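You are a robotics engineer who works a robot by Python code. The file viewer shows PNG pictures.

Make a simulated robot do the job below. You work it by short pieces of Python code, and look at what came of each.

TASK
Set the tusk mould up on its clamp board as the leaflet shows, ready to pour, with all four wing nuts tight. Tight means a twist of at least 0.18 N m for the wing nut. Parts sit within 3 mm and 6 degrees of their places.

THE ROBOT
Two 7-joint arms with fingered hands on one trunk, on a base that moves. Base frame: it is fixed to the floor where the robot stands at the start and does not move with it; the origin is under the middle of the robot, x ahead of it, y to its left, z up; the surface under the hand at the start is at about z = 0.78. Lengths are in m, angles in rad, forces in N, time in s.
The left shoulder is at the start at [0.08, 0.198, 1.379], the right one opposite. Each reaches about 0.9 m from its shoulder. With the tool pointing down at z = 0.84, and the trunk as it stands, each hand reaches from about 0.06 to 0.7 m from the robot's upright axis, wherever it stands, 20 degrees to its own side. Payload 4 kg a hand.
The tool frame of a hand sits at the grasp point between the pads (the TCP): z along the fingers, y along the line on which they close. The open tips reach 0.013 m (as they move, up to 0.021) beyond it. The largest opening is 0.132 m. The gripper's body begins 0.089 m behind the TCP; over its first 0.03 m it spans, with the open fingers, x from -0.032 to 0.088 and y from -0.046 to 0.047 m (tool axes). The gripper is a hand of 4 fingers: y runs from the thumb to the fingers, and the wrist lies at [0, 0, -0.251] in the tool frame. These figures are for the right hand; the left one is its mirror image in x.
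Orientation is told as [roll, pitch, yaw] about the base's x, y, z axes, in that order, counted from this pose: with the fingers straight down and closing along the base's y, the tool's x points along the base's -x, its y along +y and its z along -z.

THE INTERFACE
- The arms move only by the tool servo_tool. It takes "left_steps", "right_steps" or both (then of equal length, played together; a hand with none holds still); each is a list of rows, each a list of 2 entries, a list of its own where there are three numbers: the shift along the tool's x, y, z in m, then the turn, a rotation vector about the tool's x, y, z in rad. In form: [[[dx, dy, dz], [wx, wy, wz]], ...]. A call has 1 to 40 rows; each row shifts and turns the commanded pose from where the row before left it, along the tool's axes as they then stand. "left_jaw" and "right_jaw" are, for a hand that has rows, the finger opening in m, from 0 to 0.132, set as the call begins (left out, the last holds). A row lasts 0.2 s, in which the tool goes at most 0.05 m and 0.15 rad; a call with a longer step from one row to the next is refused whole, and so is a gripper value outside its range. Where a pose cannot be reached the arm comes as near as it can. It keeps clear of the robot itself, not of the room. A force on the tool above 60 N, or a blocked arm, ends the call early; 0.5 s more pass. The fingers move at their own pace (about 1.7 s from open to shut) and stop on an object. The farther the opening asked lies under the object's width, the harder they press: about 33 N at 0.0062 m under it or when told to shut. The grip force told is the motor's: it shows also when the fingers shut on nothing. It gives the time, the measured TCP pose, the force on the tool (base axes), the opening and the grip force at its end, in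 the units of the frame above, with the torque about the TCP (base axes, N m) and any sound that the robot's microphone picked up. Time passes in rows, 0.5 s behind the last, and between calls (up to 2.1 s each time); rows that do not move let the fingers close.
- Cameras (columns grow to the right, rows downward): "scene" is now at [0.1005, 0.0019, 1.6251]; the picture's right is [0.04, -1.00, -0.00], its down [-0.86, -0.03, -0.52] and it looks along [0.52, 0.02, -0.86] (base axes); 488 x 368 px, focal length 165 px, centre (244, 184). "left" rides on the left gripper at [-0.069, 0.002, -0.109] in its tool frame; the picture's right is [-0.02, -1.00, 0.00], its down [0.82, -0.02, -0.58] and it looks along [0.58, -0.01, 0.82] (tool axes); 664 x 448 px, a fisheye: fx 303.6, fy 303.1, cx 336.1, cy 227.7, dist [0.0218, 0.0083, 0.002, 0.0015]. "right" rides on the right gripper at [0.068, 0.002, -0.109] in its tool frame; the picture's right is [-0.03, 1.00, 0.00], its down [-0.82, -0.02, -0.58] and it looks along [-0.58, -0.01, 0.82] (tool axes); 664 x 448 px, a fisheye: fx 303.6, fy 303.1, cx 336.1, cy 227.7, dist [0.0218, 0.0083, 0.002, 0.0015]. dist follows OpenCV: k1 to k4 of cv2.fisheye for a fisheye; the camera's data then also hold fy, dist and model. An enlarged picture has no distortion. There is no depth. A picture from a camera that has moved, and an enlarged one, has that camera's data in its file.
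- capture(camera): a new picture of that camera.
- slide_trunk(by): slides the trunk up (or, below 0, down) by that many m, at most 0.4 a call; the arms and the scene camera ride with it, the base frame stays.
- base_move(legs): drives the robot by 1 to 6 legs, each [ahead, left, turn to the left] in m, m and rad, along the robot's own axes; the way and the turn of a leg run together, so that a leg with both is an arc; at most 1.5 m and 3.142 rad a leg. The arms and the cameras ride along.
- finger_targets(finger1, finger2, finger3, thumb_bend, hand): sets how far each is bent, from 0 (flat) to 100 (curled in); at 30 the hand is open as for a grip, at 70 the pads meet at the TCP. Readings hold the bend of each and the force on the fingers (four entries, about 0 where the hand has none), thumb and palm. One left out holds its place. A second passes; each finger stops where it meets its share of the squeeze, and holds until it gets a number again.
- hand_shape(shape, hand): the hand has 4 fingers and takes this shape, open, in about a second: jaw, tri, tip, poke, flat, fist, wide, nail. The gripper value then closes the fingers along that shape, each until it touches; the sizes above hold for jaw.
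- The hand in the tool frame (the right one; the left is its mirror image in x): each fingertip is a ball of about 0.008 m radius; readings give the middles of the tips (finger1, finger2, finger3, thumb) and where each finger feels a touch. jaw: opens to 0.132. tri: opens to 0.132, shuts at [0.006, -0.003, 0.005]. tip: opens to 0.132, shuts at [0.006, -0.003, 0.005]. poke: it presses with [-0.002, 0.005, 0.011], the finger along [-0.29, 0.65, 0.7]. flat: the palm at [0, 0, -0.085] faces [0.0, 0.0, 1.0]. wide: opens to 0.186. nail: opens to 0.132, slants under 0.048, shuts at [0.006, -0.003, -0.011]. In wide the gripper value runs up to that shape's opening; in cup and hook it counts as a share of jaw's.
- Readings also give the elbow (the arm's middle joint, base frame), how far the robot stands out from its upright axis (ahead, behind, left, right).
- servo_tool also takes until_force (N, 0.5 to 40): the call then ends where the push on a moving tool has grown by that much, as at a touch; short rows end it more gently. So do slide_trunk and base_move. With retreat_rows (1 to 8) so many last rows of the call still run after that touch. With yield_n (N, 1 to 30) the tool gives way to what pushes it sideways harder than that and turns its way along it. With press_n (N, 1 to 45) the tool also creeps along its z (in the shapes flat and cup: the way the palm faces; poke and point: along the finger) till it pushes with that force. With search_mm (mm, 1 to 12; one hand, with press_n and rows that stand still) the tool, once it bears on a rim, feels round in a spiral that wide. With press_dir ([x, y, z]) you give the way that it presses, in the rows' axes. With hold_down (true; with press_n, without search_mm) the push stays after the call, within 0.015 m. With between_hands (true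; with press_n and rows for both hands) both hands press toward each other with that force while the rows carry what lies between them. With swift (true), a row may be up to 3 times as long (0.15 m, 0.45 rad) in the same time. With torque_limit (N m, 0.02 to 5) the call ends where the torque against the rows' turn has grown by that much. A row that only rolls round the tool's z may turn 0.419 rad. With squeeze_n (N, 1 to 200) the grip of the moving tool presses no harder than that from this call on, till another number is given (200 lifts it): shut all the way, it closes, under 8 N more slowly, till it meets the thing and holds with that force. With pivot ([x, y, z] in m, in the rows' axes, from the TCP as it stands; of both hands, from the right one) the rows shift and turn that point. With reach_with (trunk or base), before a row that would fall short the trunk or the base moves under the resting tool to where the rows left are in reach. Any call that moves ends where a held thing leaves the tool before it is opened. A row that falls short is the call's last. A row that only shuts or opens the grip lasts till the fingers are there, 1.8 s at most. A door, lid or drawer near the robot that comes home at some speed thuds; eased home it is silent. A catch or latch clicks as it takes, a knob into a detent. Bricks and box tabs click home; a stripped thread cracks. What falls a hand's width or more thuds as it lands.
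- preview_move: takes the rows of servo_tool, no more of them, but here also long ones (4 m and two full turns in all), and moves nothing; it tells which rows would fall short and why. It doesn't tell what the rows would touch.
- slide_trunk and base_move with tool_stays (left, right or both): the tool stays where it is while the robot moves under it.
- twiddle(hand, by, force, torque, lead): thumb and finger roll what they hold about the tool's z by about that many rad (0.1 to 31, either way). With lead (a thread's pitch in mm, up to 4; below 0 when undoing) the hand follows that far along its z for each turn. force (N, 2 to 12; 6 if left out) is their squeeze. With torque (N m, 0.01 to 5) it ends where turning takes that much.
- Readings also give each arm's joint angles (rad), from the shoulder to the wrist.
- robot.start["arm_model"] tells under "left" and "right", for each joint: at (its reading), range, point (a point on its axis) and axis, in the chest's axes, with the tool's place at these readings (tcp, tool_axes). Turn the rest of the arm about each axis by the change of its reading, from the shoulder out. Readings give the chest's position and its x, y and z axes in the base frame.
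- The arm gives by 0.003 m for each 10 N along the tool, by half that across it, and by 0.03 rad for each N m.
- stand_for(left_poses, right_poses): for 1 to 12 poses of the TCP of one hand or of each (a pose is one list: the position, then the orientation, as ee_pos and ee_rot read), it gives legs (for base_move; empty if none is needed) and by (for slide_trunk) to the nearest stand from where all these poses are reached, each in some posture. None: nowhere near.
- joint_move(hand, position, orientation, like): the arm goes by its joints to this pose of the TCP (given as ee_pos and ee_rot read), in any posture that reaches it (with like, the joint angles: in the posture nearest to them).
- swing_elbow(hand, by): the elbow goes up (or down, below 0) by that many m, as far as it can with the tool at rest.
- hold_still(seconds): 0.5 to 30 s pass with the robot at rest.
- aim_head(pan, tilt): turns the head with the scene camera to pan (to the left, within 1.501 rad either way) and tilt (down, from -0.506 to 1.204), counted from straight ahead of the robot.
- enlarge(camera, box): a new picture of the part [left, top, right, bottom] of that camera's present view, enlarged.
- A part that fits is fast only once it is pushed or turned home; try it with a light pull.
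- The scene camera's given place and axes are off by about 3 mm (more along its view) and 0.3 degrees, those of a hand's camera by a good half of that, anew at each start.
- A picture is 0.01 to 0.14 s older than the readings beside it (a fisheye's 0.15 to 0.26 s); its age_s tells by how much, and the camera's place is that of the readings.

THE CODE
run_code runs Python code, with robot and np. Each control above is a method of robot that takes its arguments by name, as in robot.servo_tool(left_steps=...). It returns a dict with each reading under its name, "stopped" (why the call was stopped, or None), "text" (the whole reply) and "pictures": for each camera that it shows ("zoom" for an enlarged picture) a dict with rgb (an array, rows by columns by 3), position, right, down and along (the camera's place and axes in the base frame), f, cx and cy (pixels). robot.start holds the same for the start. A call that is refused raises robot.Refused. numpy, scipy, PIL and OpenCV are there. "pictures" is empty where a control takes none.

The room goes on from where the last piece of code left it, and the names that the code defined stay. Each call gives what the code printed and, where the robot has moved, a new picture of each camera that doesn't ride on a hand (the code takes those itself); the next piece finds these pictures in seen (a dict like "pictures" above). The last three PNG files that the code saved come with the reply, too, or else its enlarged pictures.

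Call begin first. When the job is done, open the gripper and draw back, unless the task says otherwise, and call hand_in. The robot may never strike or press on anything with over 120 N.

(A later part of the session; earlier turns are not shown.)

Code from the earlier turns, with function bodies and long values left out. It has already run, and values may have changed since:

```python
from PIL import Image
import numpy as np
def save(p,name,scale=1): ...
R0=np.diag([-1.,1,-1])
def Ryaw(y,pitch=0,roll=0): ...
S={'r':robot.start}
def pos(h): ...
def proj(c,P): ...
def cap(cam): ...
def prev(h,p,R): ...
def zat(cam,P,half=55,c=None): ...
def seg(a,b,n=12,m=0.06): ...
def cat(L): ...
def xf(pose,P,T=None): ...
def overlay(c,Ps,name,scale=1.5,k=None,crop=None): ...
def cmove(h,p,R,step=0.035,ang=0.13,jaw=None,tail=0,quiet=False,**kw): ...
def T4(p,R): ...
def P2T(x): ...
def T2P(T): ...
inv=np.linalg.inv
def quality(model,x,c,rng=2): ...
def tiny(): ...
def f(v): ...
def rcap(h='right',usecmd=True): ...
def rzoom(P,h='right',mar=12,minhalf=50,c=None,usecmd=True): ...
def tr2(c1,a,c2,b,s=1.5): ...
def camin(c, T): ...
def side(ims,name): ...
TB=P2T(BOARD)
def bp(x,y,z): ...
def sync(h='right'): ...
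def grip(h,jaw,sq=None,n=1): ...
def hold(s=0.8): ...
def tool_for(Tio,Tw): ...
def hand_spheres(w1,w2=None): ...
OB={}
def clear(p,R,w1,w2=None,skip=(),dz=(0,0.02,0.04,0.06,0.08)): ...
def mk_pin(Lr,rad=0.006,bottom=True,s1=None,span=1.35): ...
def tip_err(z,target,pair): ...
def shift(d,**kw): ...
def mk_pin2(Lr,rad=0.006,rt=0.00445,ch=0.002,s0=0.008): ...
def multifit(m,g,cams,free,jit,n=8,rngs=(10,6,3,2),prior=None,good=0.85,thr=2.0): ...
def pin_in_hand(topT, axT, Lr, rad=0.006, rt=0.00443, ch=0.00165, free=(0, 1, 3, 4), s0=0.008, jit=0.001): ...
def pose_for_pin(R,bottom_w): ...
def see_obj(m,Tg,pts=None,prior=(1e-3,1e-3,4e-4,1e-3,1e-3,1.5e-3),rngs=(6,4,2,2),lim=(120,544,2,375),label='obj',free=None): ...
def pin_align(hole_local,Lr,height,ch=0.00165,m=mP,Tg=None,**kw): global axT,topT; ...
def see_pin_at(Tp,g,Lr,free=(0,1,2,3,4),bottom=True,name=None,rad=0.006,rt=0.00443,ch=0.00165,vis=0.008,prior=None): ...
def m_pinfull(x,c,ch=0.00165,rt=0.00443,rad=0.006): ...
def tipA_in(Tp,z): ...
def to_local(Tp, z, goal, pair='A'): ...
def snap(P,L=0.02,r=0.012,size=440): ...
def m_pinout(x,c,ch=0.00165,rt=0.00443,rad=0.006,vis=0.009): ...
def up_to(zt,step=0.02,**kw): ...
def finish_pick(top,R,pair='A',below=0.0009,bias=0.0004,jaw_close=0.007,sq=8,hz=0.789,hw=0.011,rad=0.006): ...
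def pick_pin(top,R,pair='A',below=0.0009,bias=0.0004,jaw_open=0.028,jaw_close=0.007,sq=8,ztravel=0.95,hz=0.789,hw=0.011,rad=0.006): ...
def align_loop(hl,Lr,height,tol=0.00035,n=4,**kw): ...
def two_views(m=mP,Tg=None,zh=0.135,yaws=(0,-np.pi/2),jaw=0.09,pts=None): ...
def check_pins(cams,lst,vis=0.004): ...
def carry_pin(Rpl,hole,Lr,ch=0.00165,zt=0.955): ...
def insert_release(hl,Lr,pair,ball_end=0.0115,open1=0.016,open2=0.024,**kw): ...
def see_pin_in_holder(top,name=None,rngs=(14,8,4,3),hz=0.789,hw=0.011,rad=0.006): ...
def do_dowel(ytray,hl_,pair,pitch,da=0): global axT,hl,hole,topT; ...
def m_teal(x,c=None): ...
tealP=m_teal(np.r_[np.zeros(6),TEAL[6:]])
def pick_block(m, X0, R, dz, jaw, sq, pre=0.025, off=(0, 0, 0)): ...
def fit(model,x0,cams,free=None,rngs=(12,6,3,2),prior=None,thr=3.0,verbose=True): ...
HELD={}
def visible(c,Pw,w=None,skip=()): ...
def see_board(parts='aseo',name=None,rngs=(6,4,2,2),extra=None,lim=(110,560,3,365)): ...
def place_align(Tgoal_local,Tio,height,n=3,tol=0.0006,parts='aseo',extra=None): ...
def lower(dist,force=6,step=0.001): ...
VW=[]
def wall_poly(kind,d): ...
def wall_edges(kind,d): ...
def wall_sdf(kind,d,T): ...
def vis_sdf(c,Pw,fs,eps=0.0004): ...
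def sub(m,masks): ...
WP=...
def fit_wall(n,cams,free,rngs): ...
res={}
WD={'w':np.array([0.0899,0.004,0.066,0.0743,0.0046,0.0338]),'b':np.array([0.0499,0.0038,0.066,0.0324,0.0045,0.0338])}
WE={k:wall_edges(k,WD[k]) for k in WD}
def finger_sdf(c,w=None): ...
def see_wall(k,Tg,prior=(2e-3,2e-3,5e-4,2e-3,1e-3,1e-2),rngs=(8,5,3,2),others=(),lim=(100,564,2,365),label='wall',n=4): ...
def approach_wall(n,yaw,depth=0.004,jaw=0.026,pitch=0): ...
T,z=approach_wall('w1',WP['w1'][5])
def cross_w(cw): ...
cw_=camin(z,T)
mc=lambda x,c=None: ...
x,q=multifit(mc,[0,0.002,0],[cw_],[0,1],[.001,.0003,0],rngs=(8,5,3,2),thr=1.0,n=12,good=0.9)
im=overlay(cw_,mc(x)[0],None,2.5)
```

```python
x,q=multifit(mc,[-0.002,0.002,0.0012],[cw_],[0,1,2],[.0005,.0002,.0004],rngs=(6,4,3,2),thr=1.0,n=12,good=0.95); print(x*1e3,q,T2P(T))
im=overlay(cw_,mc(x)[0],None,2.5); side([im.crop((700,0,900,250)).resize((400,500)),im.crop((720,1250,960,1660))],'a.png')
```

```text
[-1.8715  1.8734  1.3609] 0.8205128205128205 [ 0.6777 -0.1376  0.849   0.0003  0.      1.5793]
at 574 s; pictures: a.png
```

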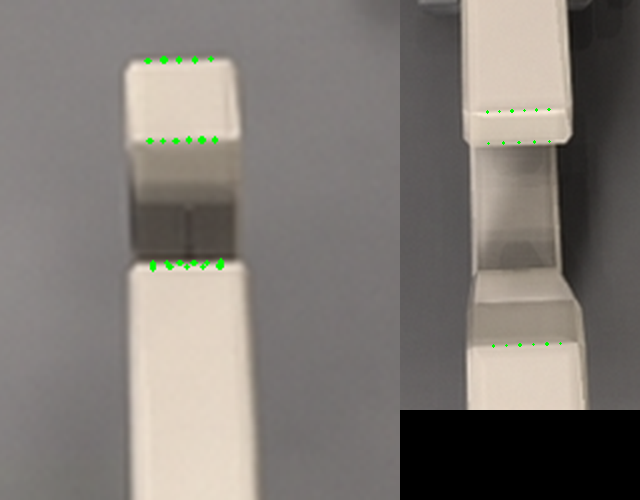

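```python
WE['w']=cat([wall_edges('w',WD['w']),cross_w(0.0019)])
for n in WP: WP[n][2]=0.850
WP['w1'][:2]=[0.6776,-0.1392]; WP['w2'][:2]=[0.7256,-0.1389]
for n in WP: OB['tray_'+n]=wall_sdf(n[0],WD[n[0]],P2T(WP[n]))
def trim_grip_wall(n,depth=0.0036,sq=12):
    T0=P2T(WP[n])
    for it in range(3):
        T,z,q=see_wall(n[0],T0); d=T[:3,3]+[0,0,-depth]-(z['tool']@[0,0,0.005,1])[:3]; print('  left',np.round(d*1e3,2))
        if (np.abs(d).max()<0.0006) or it==2: break
        shift(d*0.8,quiet=True); hold(0.5)
    grip('right',0.0,sq,3); hold(0.6); T,z,q=see_wall(n[0],T); return inv(z['tool'])@T
def wall_in_hand(k,Tio):
    T,z,q=see_wall(k,rcap()['tool']@Tio,prior=(1e-3,1e-3,5e-4,3e-2,1e-2,1e-2),label='held'); Tn=inv(z['tool'])@T
    print('  in hand',np.round(T2P(T4([0,0,0],R0)@Tn)*1e3,1)); return Tn,z
Tio=trim_grip_wall('w1'); print(np.round(T2P(T4([0,0,0],R0)@Tio)*1e3,1))
r=shift([0,0,0.016],step=0.002,until_force=6); r=hold(0.5); print(r['right_mean force'],r['right_finger forces'])
shift([0,0,0.07],step=0.012,quiet=True); hold(0.6); OB.pop('tray_w1')
Tio,z=wall_in_hand('w',Tio); zs=zat('scene',pos('right')-[0,0,0.03],half=30)
side([overlay(z,z['pts'],None,1),Image.fromarray(zs['rgb'])],'a.png')
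```

```text
wall d(local) [ 1.72 -0.1  -1.16  0.28  0.24 -1.35] q 0.75 n 130
  left [ 0.01  1.33 -0.1 ]
wall d(local) [ 0.42  0.71 -0.69  0.2   0.1  -2.38] q 0.78 n 120
  left [-0.07 -1.34  2.34]
wall d(local) [ 1.35 -0.28  0.18 -0.01 -0.17 -2.18] q 0.79 n 116
  left [-0.1  -0.95  0.3 ]
right t 577.5 p [ 0.6778 -0.1363  0.8515] rpy [ 0.002 -0.002  1.575] F [-0.1, 0.2, -0.1] T [0.02, 0.04, 0.01] w 0.0044 g 11.9 stop None
  fingers [11.2, 10.7, 10.7, 0.0, 11.1, 0.0] [[0.0179, 0.0092, 0.0044], [-0.0176, 0.0098, 0.0054], [-0.0179, -0.0096, 0.0045], [0.0179, -0.0093, 0.0048]] [[0.0172, 0.004, 0.0056], [-0.0181, 0.0036, 0.0051], [-0.0177, -0.0037, 0.0048], [0.0178, -0.0041, 0.0051]]
wall d(local) [-0.35  0.48  1.2  -0.6  -0.52  3.27] q 0.73 n 120
[-1.   0.6  0.  -2.4 -0.5  6.5]
right t 580.3 p [ 0.6784 -0.1364  0.8677] rpy [0.002 0.    1.575] F [0.0, 0.5, -1.1] T [-0.01, 0.02, 0.01] w 0.0044 g 11.9 stop None
[0.19, 0.0, -0.27] [10.9, 10.7, 10.7, 0.0, 11.1, 0.1]
held d(local) [ 1.91  0.03 -0.82 16.77  6.34 -0.09] q 0.64 n 121
  in hand [ 0.9  0.6 -0.8 14.4  5.8  6.4]
at 583 s; pictures: scene, a.png
```

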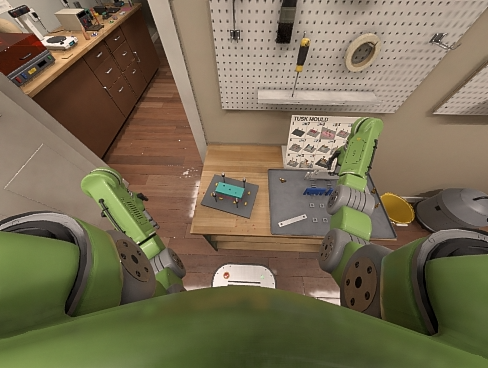

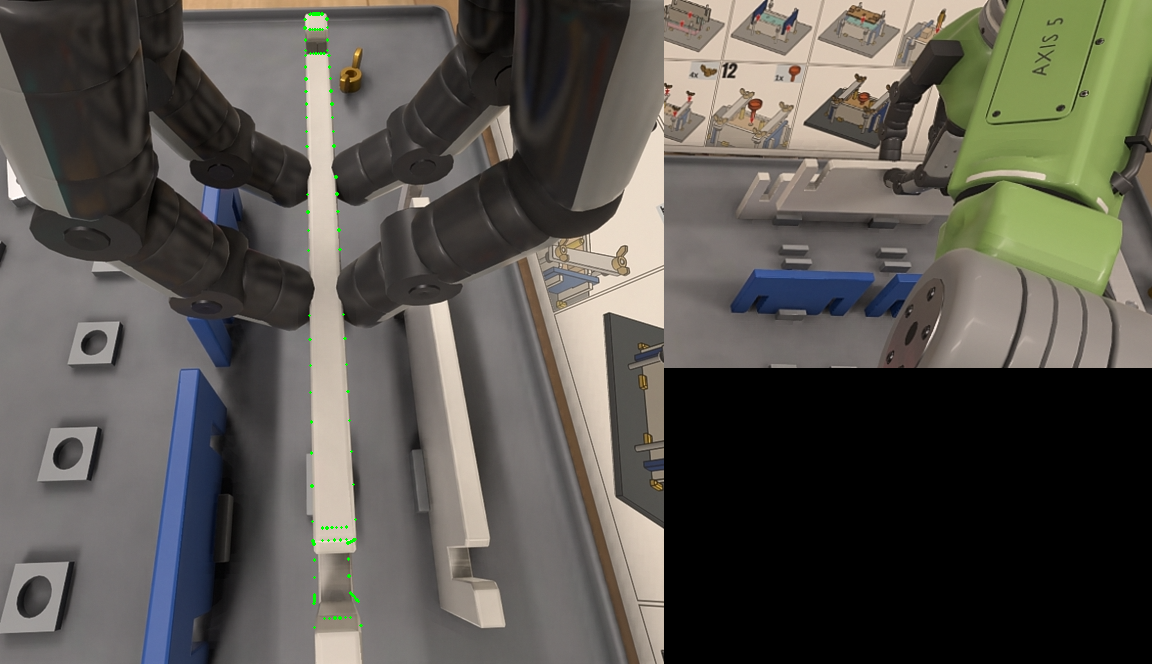

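```python
def white_edges():
    hl,ht,H,sc,sw,sd=WD['w']; cw=0.0019; L=[cross_w(cw)]
    for s in(-1,1):
        y=s*ht; L.append(seg([-sc+sw+cw,y,0],[sc-sw-cw,y,0],20,0.03))
        for e in(-1,1):
            L.append(seg([e*(sc+sw+cw),y,0],[e*hl,y,0],3,0.25)); L.append(seg([e*(sc-sw),y,-sd],[e*(sc+sw),y,-sd],8,0.2))
            L.append(seg([e*(sc+sw),y,-cw],[e*(sc+sw),y,-sd],6,0.15)); L.append(seg([e*hl,y,0],[e*hl,y,-H],10,0.1))
        L.append(seg([-hl,y,-H],[hl,y,-H],20,0.03))
    for e in(-1,1): L.append(seg([e*(sc+sw),-ht,-cw],[e*(sc+sw),ht,-cw],5,0.22))
    return cat(L)
WE['w']=white_edges()
def white_sdf(T):
    f=wall_sdf('w',WD['w'],T); sc,sw=WD['w'][3:5]
    def g(P):
        q=(P-T[:3,3])@T[:3,:3]; return np.maximum(f(P),-(np.abs(np.abs(q[:,0])-sc)-sw-0.0019-q[:,2])/1.414)
    return g
def see_wall(k,Tg,prior=(2e-3,2e-3,1e-3,2e-3,1e-3,1e-2),rngs=(6,4,3,2),others=(),lim=(100,564,2,365),label='wall',n=4):
    c=rcap(); P,T=WE[k]; g=T2P(Tg); Pw=xf(g,P); uv=proj(c,Pw)
    ok=vis_sdf(c,Pw,[white_sdf(Tg) if k=='w' else wall_sdf(k,WD[k],Tg),finger_sdf(c)]+list(others))&(uv[:,0]>lim[0])&(uv[:,0]<lim[1])&(uv[:,1]>lim[2])&(uv[:,1]<lim[3])
    z=rzoom(Pw[ok],c=c,mar=6); cams=[z]; masks={id(z):ok}
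    near=ok&(P[:,0]<-0.06)
    if k=='w' and near.sum()>10:
        z2=rzoom(Pw[near],c=c,mar=6,minhalf=55); cams.append(z2); masks[id(z2)]=near; masks[id(z)]=ok&~near
    m=lambda x,c: xf(T2P(Tg@P2T(x)),P[masks[id(c)]],T[masks[id(c)]])
    best=None
    for s in ((0,-1,1,-2,2,-3,3) if k=='w' else (0,-1,1)):
        x0=np.array([s*0.001,0,-s*0.0007,0,0,0])
        x=fit(m,x0,cams,rngs=rngs,prior=prior,verbose=False,thr=1.0); q=np.mean(np.concatenate([[quality(m,x,cc,3)]*masks[id(cc)].sum() for cc in cams]))
        if best is None or q>best[0]: best=(q,x)
    q,x=best; print(label,'d(local)',np.round(x*1e3,2),'q',round(q,2),'n',ok.sum()); z['pts']=m(x,z)[0]
    if len(cams)>1: z['z2']=z2; z2['pts']=m(x,z2)[0]
    return Tg@P2T(x),z,q
def show(z,s=0.8): return [overlay(z,z['pts'],None,s)]+([overlay(z['z2'],z['z2']['pts'],None,s)] if 'z2' in z else [])
Tio0=T4([0,0,0],R0)@P2T(np.array([0,0.0006,-0.001,0,0,0.006]))
Tio,z=wall_in_hand('w',Tio0); Tio,z=wall_in_hand('w',Tio); side(show(z,1),'a.png')
```

```text
held d(local) [-1.05  0.01  0.54  3.77 -7.33  0.47] q 0.62 n 116
  in hand [-1.1  0.6 -0.5  3.8 -7.3  6.5]
held d(local) [ 0.    0.01 -0.02  0.23 -0.49  0.34] q 0.61 n 117
  in hand [-1.1  0.6 -0.5  4.  -7.8  6.8]
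at 583 s; pictures: a.png
```

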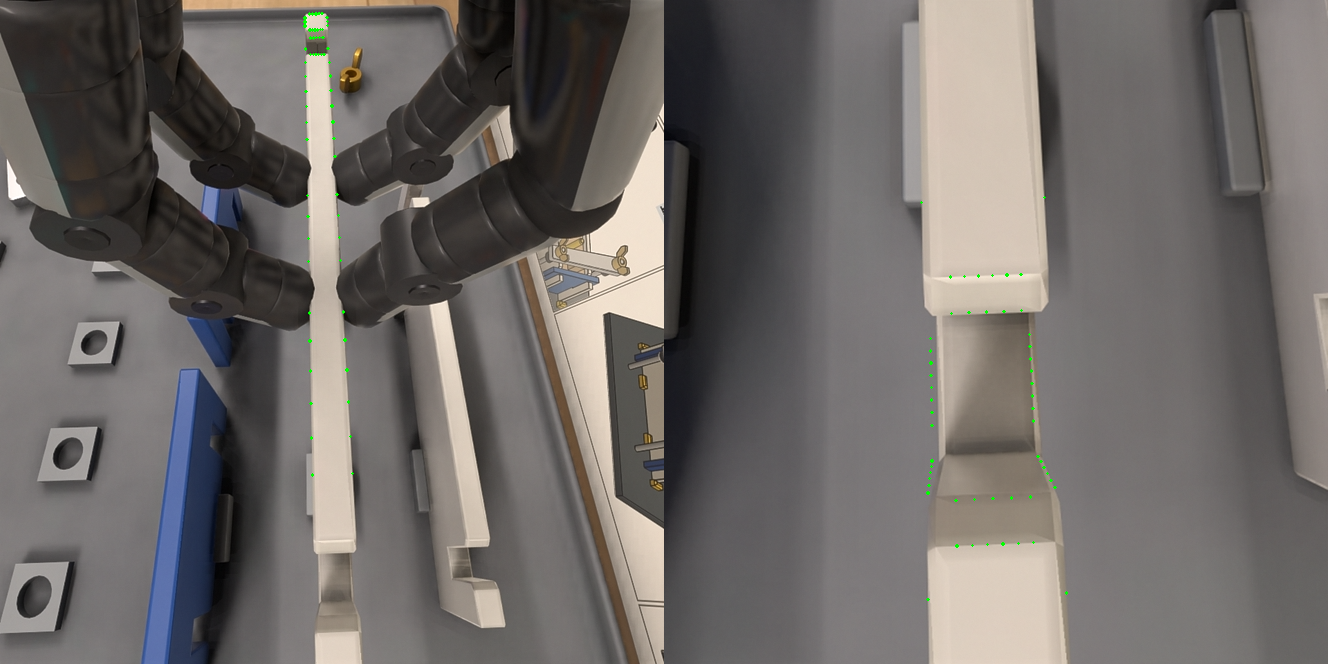

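```python
def see_wall(k,Tg,prior=(2e-3,2e-3,1e-3,2e-3,1e-3,1e-2),rngs=(6,4,3,2),others=(),lim=(100,564,2,365),label='wall',tilts=(),starts=None):
    c=rcap(); P,T=WE[k]; g=T2P(Tg); Pw=xf(g,P); uv=proj(c,Pw)
    ok=vis_sdf(c,Pw,[white_sdf(Tg) if k=='w' else wall_sdf(k,WD[k],Tg),finger_sdf(c)]+list(others))&(uv[:,0]>lim[0])&(uv[:,0]<lim[1])&(uv[:,1]>lim[2])&(uv[:,1]<lim[3])
    z=rzoom(Pw[ok],c=c,mar=6); cams=[z]; masks={id(z):ok}
    near=ok&(P[:,0]<-0.06)
    if k=='w' and near.sum()>10:
        z2=rzoom(Pw[near],c=c,mar=6,minhalf=55); cams.append(z2); masks[id(z2)]=near; masks[id(z)]=ok&~near
    m=lambda x,c: xf(T2P(Tg@P2T(x)),P[masks[id(c)]],T[masks[id(c)]])
    def run(x0):
        x=fit(m,x0,cams,rngs=rngs,prior=prior,verbose=False,thr=1.0)
        return np.mean(np.concatenate([[quality(m,x,cc,3)]*masks[id(cc)].sum() for cc in cams])),x
    best=max([run(np.array([s*0.001,0,-s*0.0007,0,0,0])) for s in (starts or ((0,-1,1,-2,2) if k=='w' else (0,-1,1)))],key=lambda t:t[0])
    if tilts: best=max([best]+[run(best[1]+[0,0,0,t,0,0]) for t in tilts],key=lambda t:t[0])
    q,x=best; print(label,'d(local)',np.round(x*1e3,2),'q',round(q,2),'n',ok.sum()); z['pts']=m(x,z)[0]
    if len(cams)>1: z['z2']=z2; z2['pts']=m(x,z2)[0]
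    return Tg@P2T(x),z,q
def wall_in_hand(k,Tio,others=(),starts=None):
    T,z,q=see_wall(k,rcap()['tool']@Tio,prior=(1e-3,1e-3,5e-4,3e-2,5e-4,1e-2),label='held',tilts=(-.03,-.015,.015,.03),others=others,starts=starts); Tn=inv(z['tool'])@T
    print('  in hand',np.round(T2P(T4([0,0,0],R0)@Tn)*1e3,1)); return Tn,z
Tio=T4([0,0,0],R0)@P2T(np.array([-0.001,0.0006,-0.0005,0,0,0.006])); Tio,z=wall_in_hand('w',Tio)
def goalW(side_,gap=0.0,yaw=0): return P2T(np.array([0,side_*(0.0325+gap),0.0012+0.066,0,0,yaw]))
up_to(0.99)
p,R=tool_for(Tio,TB@T4([0,0,0.125],np.eye(3))@goalW(-1,0.002)); print(p,prev('right',p,R)[:80]); cmove('right',p,R,step=0.025,ang=0.08,quiet=True); hold(0.6)
Tio,z2=wall_in_hand('w',Tio); side([show(z)[1]]+show(z2),'a.png')
```

```text
held d(local) [  2.05  -0.01  -1.01 -11.19  -0.06   0.64] q 0.58 n 117
  in hand [  1.1   0.6  -1.5 -11.2  -0.1   6.6]
[0.6329 0.3606 0.9903] every row is in reach
right fingertips at the last pose, as now bent (base frame
held d(local) [-2.18 -0.06  1.59  0.01  0.    1.43] q 0.64 n 117
  in hand [ -1.1   0.5   0.1 -11.2  -0.    8.1]
at 591 s; pictures: scene, a.png
```

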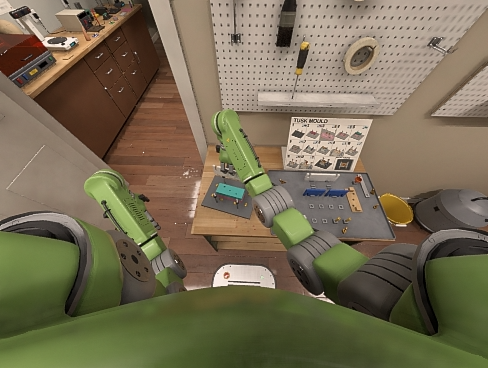

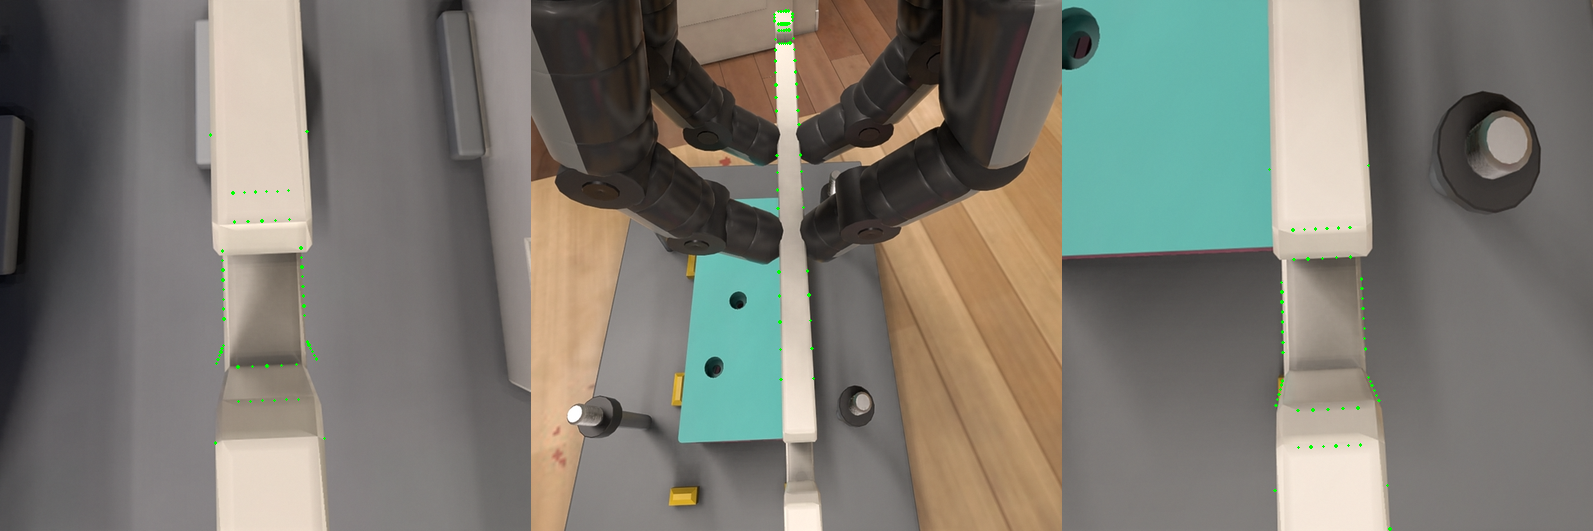

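```python
def wall_in_hand(k,Tio,others=(),starts=(0,)):
    T,z,q=see_wall(k,rcap()['tool']@Tio,prior=(1e-3,1e-3,5e-4,3e-2,5e-4,1e-2),label='held',tilts=(-.015,.015),others=others,starts=starts); Tn=inv(z['tool'])@T
    print('  in hand',np.round(T2P(T4([0,0,0],R0)@Tn)*1e3,1)); return Tn,z
TEALB=P2T(np.array([0.0004,0.00007,0.05325,0,0,0.0013]))
tealE=xf(T2P(TEALB),*tealP); tealE=(tealE[0]+[0,0,0.0003],tealE[1])
tealE=xf(T2P(TEALB),*tealP)
def goto_part(G,Tio,height,step=0.01,force=4):
    p,R=tool_for(Tio,TB@T4([0,0,height],np.eye(3))@G); r=cmove('right',p,R,step=step,quiet=True,**({} if force is None else dict(until_force=force))); hold(0.6)
    if r['stopped']: sync(); raise Exception('touched')
HELD['wall']=(Tio@T4([0,0,-.033],np.eye(3)),[.09,.004,.033])
goto_part(goalW(-1,0.002),Tio,0.075,step=0.015,force=None); goto_part(goalW(-1,0.002),Tio,0.058,step=0.005)
Tb,z,e=place_align(goalW(-1,0.002),Tio,0.058,extra=tealE,n=2)
lower(0.040,4,step=0.004)
Tio,z2=wall_in_hand('w',Tio)
Tb,z,e=place_align(goalW(-1,0.0003),Tio,0.014,extra=tealE,n=3,tol=0.0005); print(S['r']['right_mean force'])
side([overlay(z,z['pts'],None,1)]+show(z2,1)[1:],'a.png')
```

```text
board d [ 0.48 -0.44  0.05  0.06 -0.11 -0.14] q 0.97 n 147
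  part vs goal [ 0.66  1.   58.24  0.86  2.84  0.87]
board d [ 0.57 -1.31  0.15  0.03 -0.05  0.59] q 0.97 n 144
  part vs goal [ 0.74  1.04 58.25  0.42  3.5   1.06]
board d [ 0.51 -0.55  0.22  0.04 -0.05  0.6 ] q 0.97 n 146
  part vs goal [-0.18  0.61 58.13  0.44  3.57  1.11]
lower: ran through dz -39.5 F [-0.06, -0.08, -0.87] T [0.01, 0.01, -0.03]
held d(local) [ 0.01 -0.1   0.28  5.03 -0.08  0.75] q 0.69 n 116
  in hand [-1.1  0.4  0.4 -6.2 -0.1  8.8]
board d [ 0.52 -0.09 -0.26  0.02 -0.12 -0.42] q 0.98 n 126
  part vs goal [-0.37 -1.38 18.7   5.51  3.04  1.52]
board d [-0.2   0.35 -0.62  0.11  0.   -0.16] q 0.98 n 122
  part vs goal [ 0.3  -0.01 13.87  2.01 -5.53  1.36]
[0.27, 0.3, -0.82]
at 601 s; pictures: scene, a.png
```

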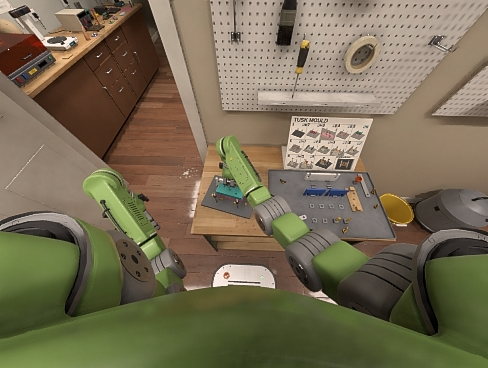

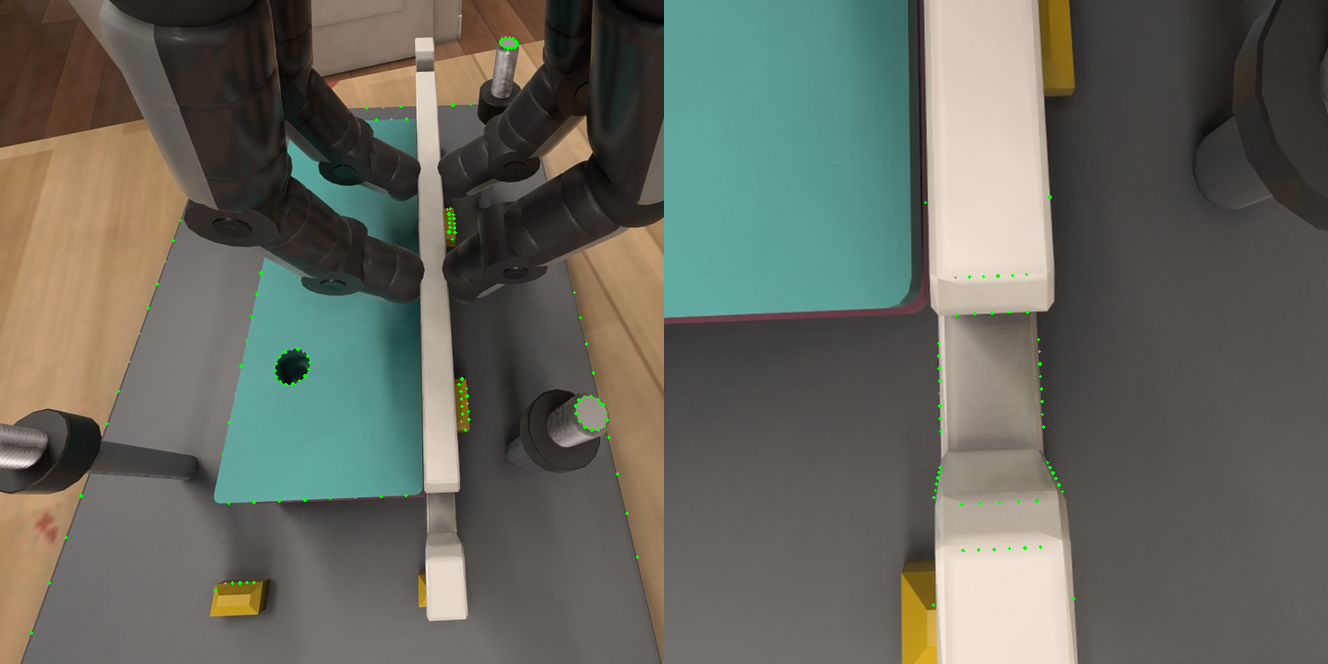

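```python
lower(0.017,6)
print(S['r']['right_finger forces'],S['r'].get('right_touch'))
Tio,z2=wall_in_hand('w',Tio)
Tb,z,e=place_align(goalW(-1,0),Tio,0,extra=tealE,n=0); tiny()
```

```text
>> ["stopped in row 12 (right hand): the force on the tool changed by as much as was asked; the commanded pose now lies on the row's line, as far along as the tool got"]
lower: stopped dz -7.5 F [-1.03, -2.86, 1.64] T [0.03, -0.01, -0.03]
[10.4, 11.3, 11.0, 0.0, 10.7, 0.1] [[0.0182, 0.0041, 0.0049], [-0.0185, 0.0048, 0.0048], [-0.0181, -0.0042, 0.0054], [0.0179, -0.0038, 0.0054]]
held d(local) [-0.19 -0.02  0.83 -1.01 -0.13 -1.96] q 0.59 n 116
  in hand [-1.3  0.4  1.2 -7.2 -0.3  6.9]
board d [ 0.26 -0.33 -0.91  0.07 -0.03 -0.62] q 1.0 n 123
  part vs goal [-0.84 -0.14  7.36 -0.45 -6.33 -1.24]
at 605 s; pictures: scene, t.png
```

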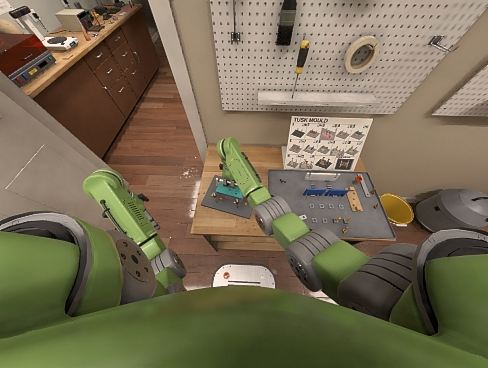

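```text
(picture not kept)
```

```python
def Fb(): return TB[:3,:3].T@np.array(S['r']['right_mean force'])
shift(-TB[:3,0]*0.0009+[0,0,0.0005],quiet=True); hold(0.6); print('F board',Fb())
lower(0.010,6); print('F board',Fb(),S['r']['right_finger forces'],S['r'].get('right_touch'))
Tio,z2=wall_in_hand('w',Tio)
Tb,z,e=place_align(goalW(-1,0),Tio,0,extra=tealE,n=0); side([overlay(z,z['pts'],None,.8)]+show(z2),'a.png')
```

```text
F board [-0.6769  0.0651  0.49  ]
  >> ["stopped in row 6 (right hand): the force on the tool changed by as much as was asked; the commanded pose now lies on the row's line, as far along as the tool got"]
lower: stopped dz -0.1 F [-0.71, -3.1, 1.94] T [0.09, 0.01, -0.02]
F board [-3.1794 -0.0762  1.94  ] [10.6, 12.1, 12.0, 0.0, 10.5, 0.1] [[0.0182, 0.0036, 0.0051], [-0.0186, 0.0042, 0.0053], [-0.0184, -0.0042, 0.0046], [0.0182, -0.004, 0.0051]]
held d(local) [-0.04 -0.21  0.77 16.44 -0.2   0.05] q 0.51 n 117
  in hand [-1.3  0.2  2.   9.3 -0.5  6.9]
board d [ 0.26  0.49  0.31  0.02 -0.09 -0.62] q 0.99 n 124
  part vs goal [-1.65 -1.2   6.98 15.68 -8.55 -0.59]
at 608 s; pictures: scene, a.png
```

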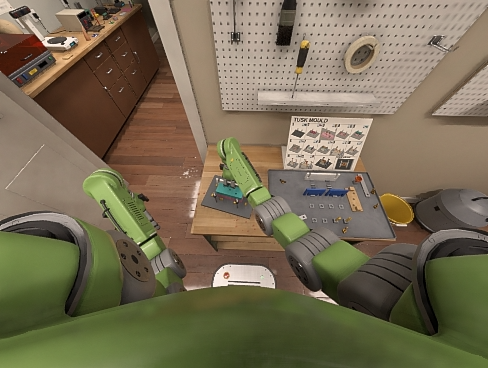

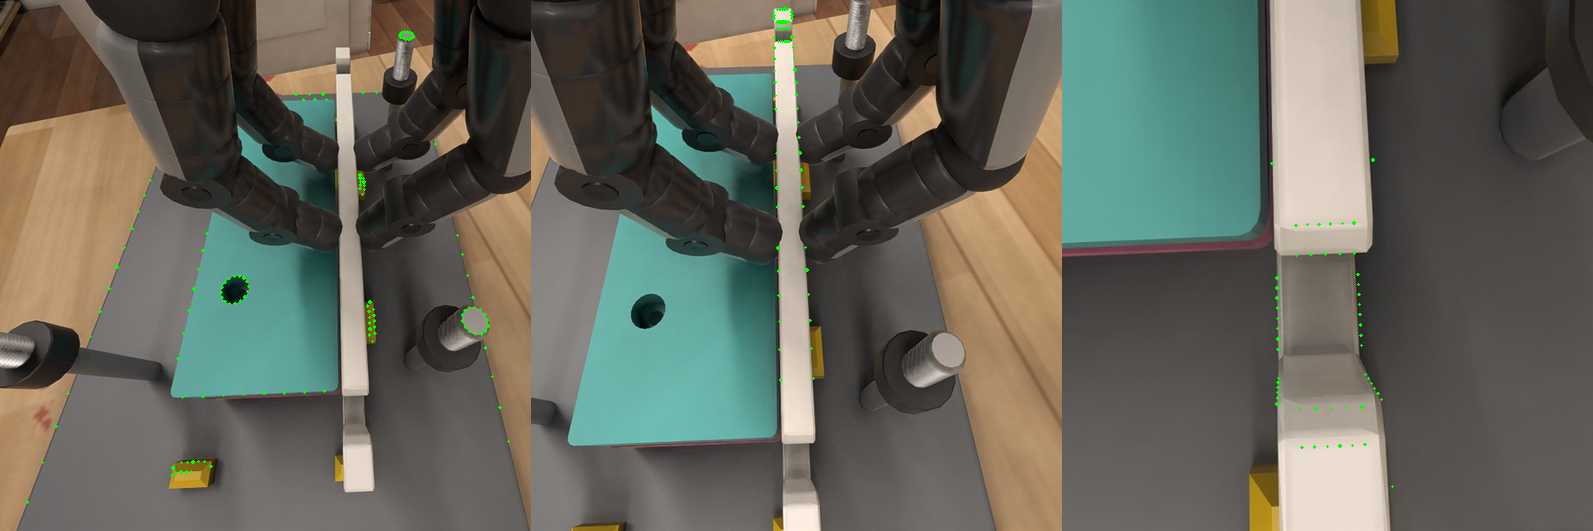

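```python
c=cap('scene'); zs=zat('scene',bp(0.05,-0.03,0.03),half=20,c=c); save(zs,'a.png',2.2)
Tw=z['tool']@Tio
m=lambda x,c: xf(T2P(Tw@P2T(x)),*WE['w'])
print(np.round(T2P(inv(Tb)@z['tool']@T4([0,0,0],R0))*1e3,2))
T,z3,q=see_wall('w',Tw,prior=(2e-3,1e-3,2e-3,3e-2,5e-2,1e-2),starts=(0,),tilts=(-.015,.015)); print(np.round(T2P(inv(Tb)@z['tool']@inv(z3['tool'])@T)*1e3,2))
```

```text
[ -0.29 -33.92  72.22   6.46  -8.05  -7.5 ]
wall d(local) [ -0.04   0.03  -1.45   2.5  -21.02   0.77] q 0.66 n 120
[ -1.68 -33.65  72.73  18.18 -29.58  -0.14]
at 608 s; pictures: a.png
```

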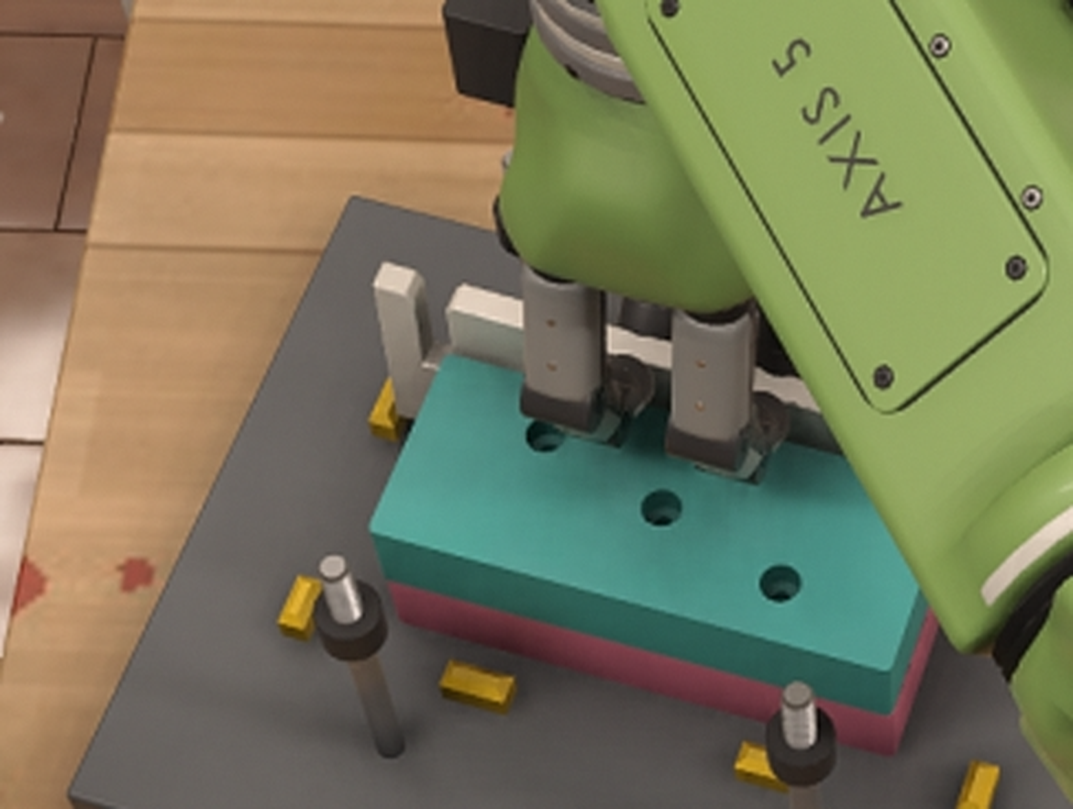

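```python
Tio=inv(z3['tool'])@T
def wall_in_hand(k,Tio,others=(),starts=(0,)):
    T,z,q=see_wall(k,rcap()['tool']@Tio,prior=(1e-3,1e-3,1e-3,3e-2,2e-2,1e-2),label='held',tilts=(-.015,.015),others=others,starts=starts); Tn=inv(z['tool'])@T
    print('  in hand',np.round(T2P(T4([0,0,0],R0)@Tn)*1e3,1)); return Tn,z
shift([0,0,0.009],step=0.003,quiet=True); hold(0.6); print(Fb())
Tio,z2=wall_in_hand('w',Tio)
Tb,z,e=place_align(goalW(-1,0.0001),Tio,0.013,extra=tealE,n=4,tol=0.0004); print(Fb())
Tio,z2=wall_in_hand('w',Tio); Tb,z,e=place_align(goalW(-1,0.0001),Tio,0.013,extra=tealE,n=0); print('foot x,y',(e[0]-0.066*e[4])*1e3,(e[1]+0.066*e[3])*1e3)
side(show(z2),'a.png')
```

```text
[-0.1755  0.203  -0.71  ]
held d(local) [-0.12  0.03 -1.38 -6.13 -2.37  0.17] q 0.64 n 120
  in hand [ -1.5   0.3  -0.9   5.6 -23.9   7.6]
board d [ 0.   -0.53  0.62 -0.03 -0.07 -0.32] q 0.98 n 130
  part vs goal [ -0.95  -0.75  12.19  11.86 -29.42  -0.11]
board d [-0.62  0.21  0.06  0.09  0.12  0.51] q 0.93 n 141
  part vs goal [-0.63  0.09 12.09  5.87 -1.85  0.47]
board d [ 0.47  0.31  0.83  0.12  0.03 -0.01] q 0.98 n 132
  part vs goal [-0.55  0.01 12.95  6.63 -2.78  0.54]
board d [-0.18 -0.59 -0.93  0.04 -0.04 -0.4 ] q 0.92 n 136
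  part vs goal [ 0.25  0.02 12.76 -4.    4.05  0.46]
[-0.01  0.08 -0.98]
held d(local) [ 0.02  0.09 -0.07 -3.43  1.88 -2.54] q 0.75 n 116
  in hand [ -1.5   0.4  -0.9   2.3 -22.    5.1]
board d [-0.18 -0.59 -0.93  0.04 -0.03 -0.4 ] q 0.92 n 136
  part vs goal [ 0.28  0.11 12.69 -7.44  5.92 -2.09]
foot x,y -0.11271212748703145 -0.38495138072950447
at 613 s; pictures: scene, a.png
```

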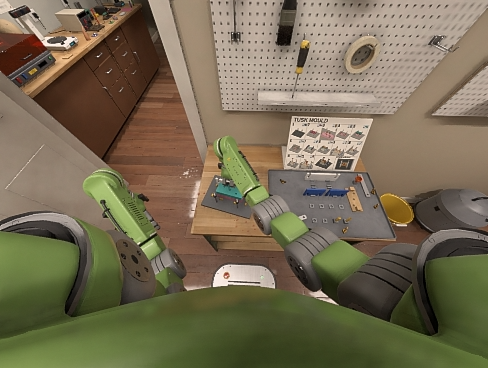

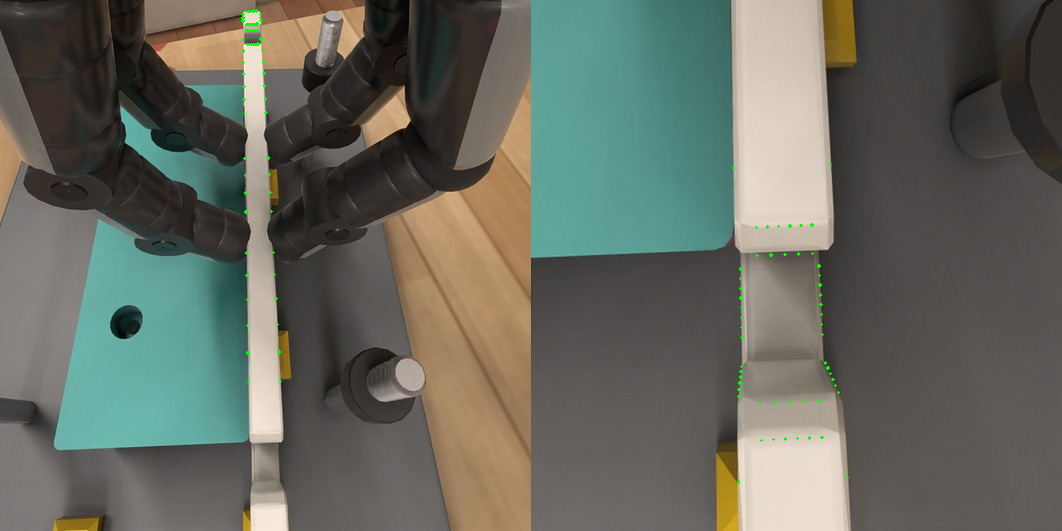

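```python
lower(0.016,6); print('F board',Fb(),S['r']['right_finger forces'],S['r'].get('right_touch'))
Tio,z2=wall_in_hand('w',Tio)
Tb,z,e=place_align(goalW(-1,0),Tio,0,extra=tealE,n=0); tiny()
```

```text
lower: ran through dz -14.5 F [-0.86, -0.15, 2.62] T [0.09, 0.02, 0.02]
F board [-0.3574  0.7965  2.62  ] [11.3, 13.3, 11.1, 0.0, 11.6, 0.0] [[0.018, 0.0034, 0.0049], [-0.0192, 0.0044, 0.0062], [-0.0179, -0.0038, 0.0052], [0.0178, -0.0042, 0.005]]
held d(local) [-0.08 -0.05  0.57 12.79 -5.98  1.07] q 0.7 n 116
  in hand [ -1.5   0.3  -0.4  15.  -27.9   6.2]
board d [ 0.29 -0.23 -0.63 -0.01  0.01  0.09] q 0.95 n 130
  part vs goal [-0.18 -0.73  0.06  4.62 -2.79 -0.82]
at 618 s; pictures: scene, t.png
```

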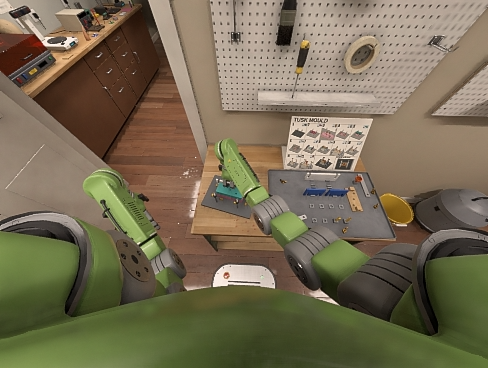

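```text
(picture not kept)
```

```python
shift([0,0,0.001],quiet=True); grip('right',0.022); HELD.clear()
shift([0,0,0.02],step=0.004,quiet=True); shift([0,0,0.04],step=0.02,quiet=True); hold(0.7)
OB['wallF']=white_sdf(TB@goalW(-1))
Tb,z=see_board(extra=tealE); T,z2,q=see_wall('w',TB@goalW(-1),prior=(1e-3,1e-3,1e-3,2e-2,3e-3,1e-2),starts=(0,),tilts=(-.015,.015),others=[OB['teal']])
print('wall in board',np.round(T2P(inv(Tb)@z['tool']@inv(z2['tool'])@T)*1e3,2)); im=overlay(z,z['pts'],None,0.8)
R=Ryaw(WP['w2'][5]); up_to(0.97); cmove('right',[0.66,-0.1,0.95],R,quiet=True)
print(prev('right',[WP['w2'][0],WP['w2'][1],0.851],R)[:200]); print(S['r']['chest position']); im.save('a.png')
```

```text
right t 619.4 p [0.6338 0.3628 0.8643] rpy [-0.01   0.025  1.313] F [1.2, 0.2, 1.8] T [0.11, 0.03, -0.01] w 0.024 g 0.1 stop None
  fingers [0.0, 2.6, 0.0, 0.0, 0.0, 0.0] [[0.0177, 0.0192, 0.005], [-0.0178, 0.0209, 0.0042], [-0.0183, -0.0188, 0.0051], [0.0182, -0.0187, 0.0057]] [None, [-0.0223, 0.0196, 0.0132], None, None]
board d [-0.71 -0.38 -0.97  0.06 -0.14 -1.02] q 0.84 n 246
wall d(local) [-0.44  0.41 -0.9   0.15 -0.26 -0.86] q 0.74 n 156
wall in board [  0.15 -32.68  67.27   0.09  -0.12   0.17]
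every row is in reach
right fingertips at the last pose, as now bent (base frame): [[0.707, -0.158, 0.847], [0.706, -0.122, 0.846], [0.745, -0.122, 0.847], [0.745, -0.158, 0.847]]
[0.0927, 0.2767, 1.3444]
at 628 s; pictures: scene, a.png
```

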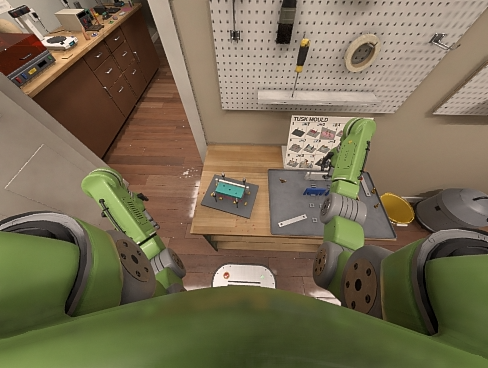

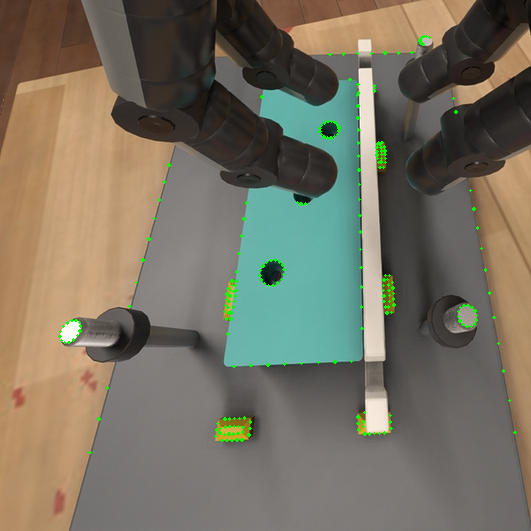

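```python
T,z=approach_wall('w2',WP['w2'][5],depth=0.0036)
Tio=trim_grip_wall('w2',sq=16); print(np.round(T2P(T4([0,0,0],R0)@Tio)*1e3,1))
r=shift([0,0,0.016],step=0.002,until_force=6)
shift([0,0,0.07],step=0.012,quiet=True); OB.pop('tray_w2'); up_to(0.99)
p,R=tool_for(Tio,TB@T4([0,0,0.125],np.eye(3))@goalW(1,0.002)); cmove('right',p,R,step=0.025,ang=0.08,quiet=True); hold(0.6)
Tio,z2=wall_in_hand('w',Tio,starts=(0,-1,1,-2,2)); side(show(z2),'a.png')
```

```text
clear (np.float64(53.3), 'tray_b1', 'B1')
wall d(local) [ 0.18  0.42  0.55 -0.15 -0.25 -1.33] q 0.81 n 131
  left [  0.36   1.44 -22.94]
wall d(local) [ 0.04 -0.26  0.1  -0.72 -0.17 -1.72] q 0.8 n 122
  left [ 0.66 -1.05  0.57]
wall d(local) [ 0.17 -0.02 -0.7   0.15 -0.02 -2.46] q 0.78 n 122
  left [-0.14 -0.4  -0.13]
wall d(local) [ 0.17 -0.02 -0.69  0.14 -0.12 -2.47] q 0.78 n 122
  left [-0.14 -0.4  -0.12]
right t 637.5 p [ 0.7252 -0.1382  0.8501] rpy [0.002 0.003 1.578] F [-0.1, -0.1, 0.0] T [-0.03, 0.02, 0.01] w 0.001 g 16.7 stop None
  fingers [15.6, 15.9, 14.6, 0.0, 16.7, 0.0] [[0.0186, 0.0088, 0.0047], [-0.0187, 0.0088, 0.0058], [-0.0176, -0.009, 0.0049], [0.0181, -0.009, 0.0051]] [[0.0183, 0.0031, 0.0056], [-0.0178, 0.0046, 0.0061], [-0.0181, -0.0047, 0.0051], [0.0176, -0.0038, 0.0047]]
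wall d(local) [-1.77 -0.14  1.77  0.46 -0.05 -5.46] q 0.4 n 113
[-2.2 -0.   0.4 -1.4 -3.3 -5.6]
right t 640.2 p [ 0.7247 -0.1378  0.8683] rpy [0.002 0.003 1.578] F [0.3, 1.1, -0.4] T [-0.02, -0.01, -0.01] w 0.0011 g 15.9 stop None
held d(local) [  2.01   0.47  -0.98 -20.81   3.89 -12.79] q 0.62 n 112
  in hand [ -0.2   0.4  -0.5 -22.2   0.6 -18.4]
at 649 s; pictures: scene, a.png
```

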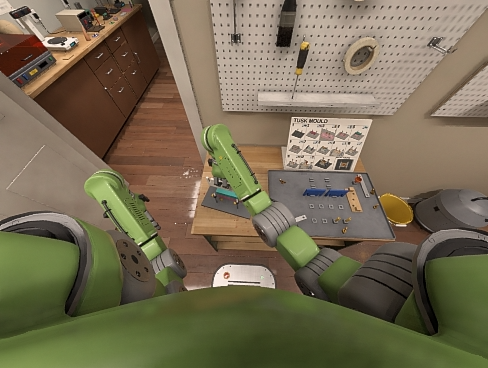

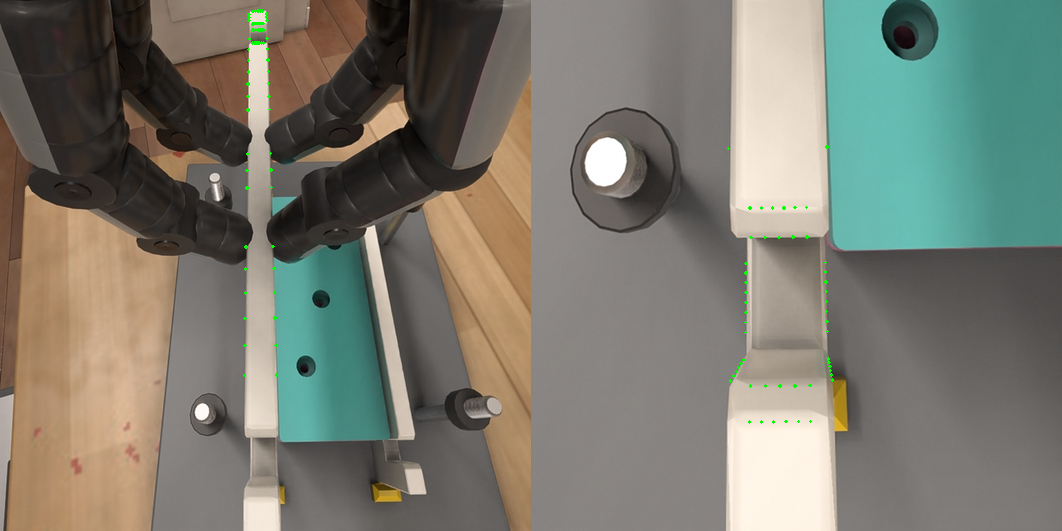

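```python
HELD['wall']=(Tio@T4([0,0,-.033],np.eye(3)),[.09,.004,.033])
goto_part(goalW(1,0.002),Tio,0.075,step=0.015,force=None); goto_part(goalW(1,0.002),Tio,0.058,step=0.005)
Tio,z2=wall_in_hand('w',Tio)
Tb,z,e=place_align(goalW(1,0.002),Tio,0.058,extra=tealE,n=1,tol=0.001)
lower(0.040,4,step=0.004)
Tio,z2=wall_in_hand('w',Tio)
Tb,z,e=place_align(goalW(1,0.0),Tio,0.013,extra=tealE,n=3,tol=0.0004); print(Fb())
Tio,z2=wall_in_hand('w',Tio); Tb,z,e=place_align(goalW(1,0.0),Tio,0.013,extra=tealE,n=0); print('foot x,y',(e[0]-0.066*e[4])*1e3,(e[1]+0.066*e[3])*1e3)
side(show(z2),'a.png')
```

```text
held d(local) [-0.01 -0.03 -0.4  -0.79 -5.04  2.16] q 0.63 n 114
  in hand [ -0.2   0.4  -0.9 -23.   -4.4 -16.1]
board d [ 0.06 -0.45  0.19 -0.03 -0.06  0.78] q 0.92 n 132
  part vs goal [-0.14  1.14 57.25 -2.5  -0.57  2.96]
board d [-0.25 -0.27 -0.04  0.03 -0.04 -0.14] q 0.97 n 122
  part vs goal [ 0.18 -0.02 57.23 -1.88  0.21  2.42]
lower: ran through dz -39.9 F [0.11, 0.13, -0.55] T [-0.03, -0.07, -0.01]
held d(local) [ 0.   -0.02 -0.17  0.25 -2.86 -0.01] q 0.68 n 114
  in hand [ -0.2   0.4  -1.1 -22.7  -7.3 -16.1]
board d [ 0.39  0.38 -0.12 -0.09 -0.02  0.02] q 0.96 n 140
  part vs goal [-0.31  2.59 17.73 -2.76 -3.01  2.12]
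board d [ 0.16 -0.32 -0.08  0.12 -0.09 -0.25] q 0.96 n 139
  part vs goal [-0.16  0.31 13.46  0.6  -0.86  1.6 ]
[-0.088  -0.4248 -0.77  ]
held d(local) [ 0.01 -0.01  0.44 -0.96  5.67 -0.39] q 0.64 n 114
  in hand [ -0.2   0.4  -0.7 -23.7  -1.6 -16.6]
board d [ 0.16 -0.32 -0.07  0.12 -0.09 -0.25] q 0.96 n 139
  part vs goal [-0.15  0.3  13.9  -0.37  4.8   1.22]
foot x,y -0.4653809988896133 0.2725594369379756
at 659 s; pictures: scene, a.png
```

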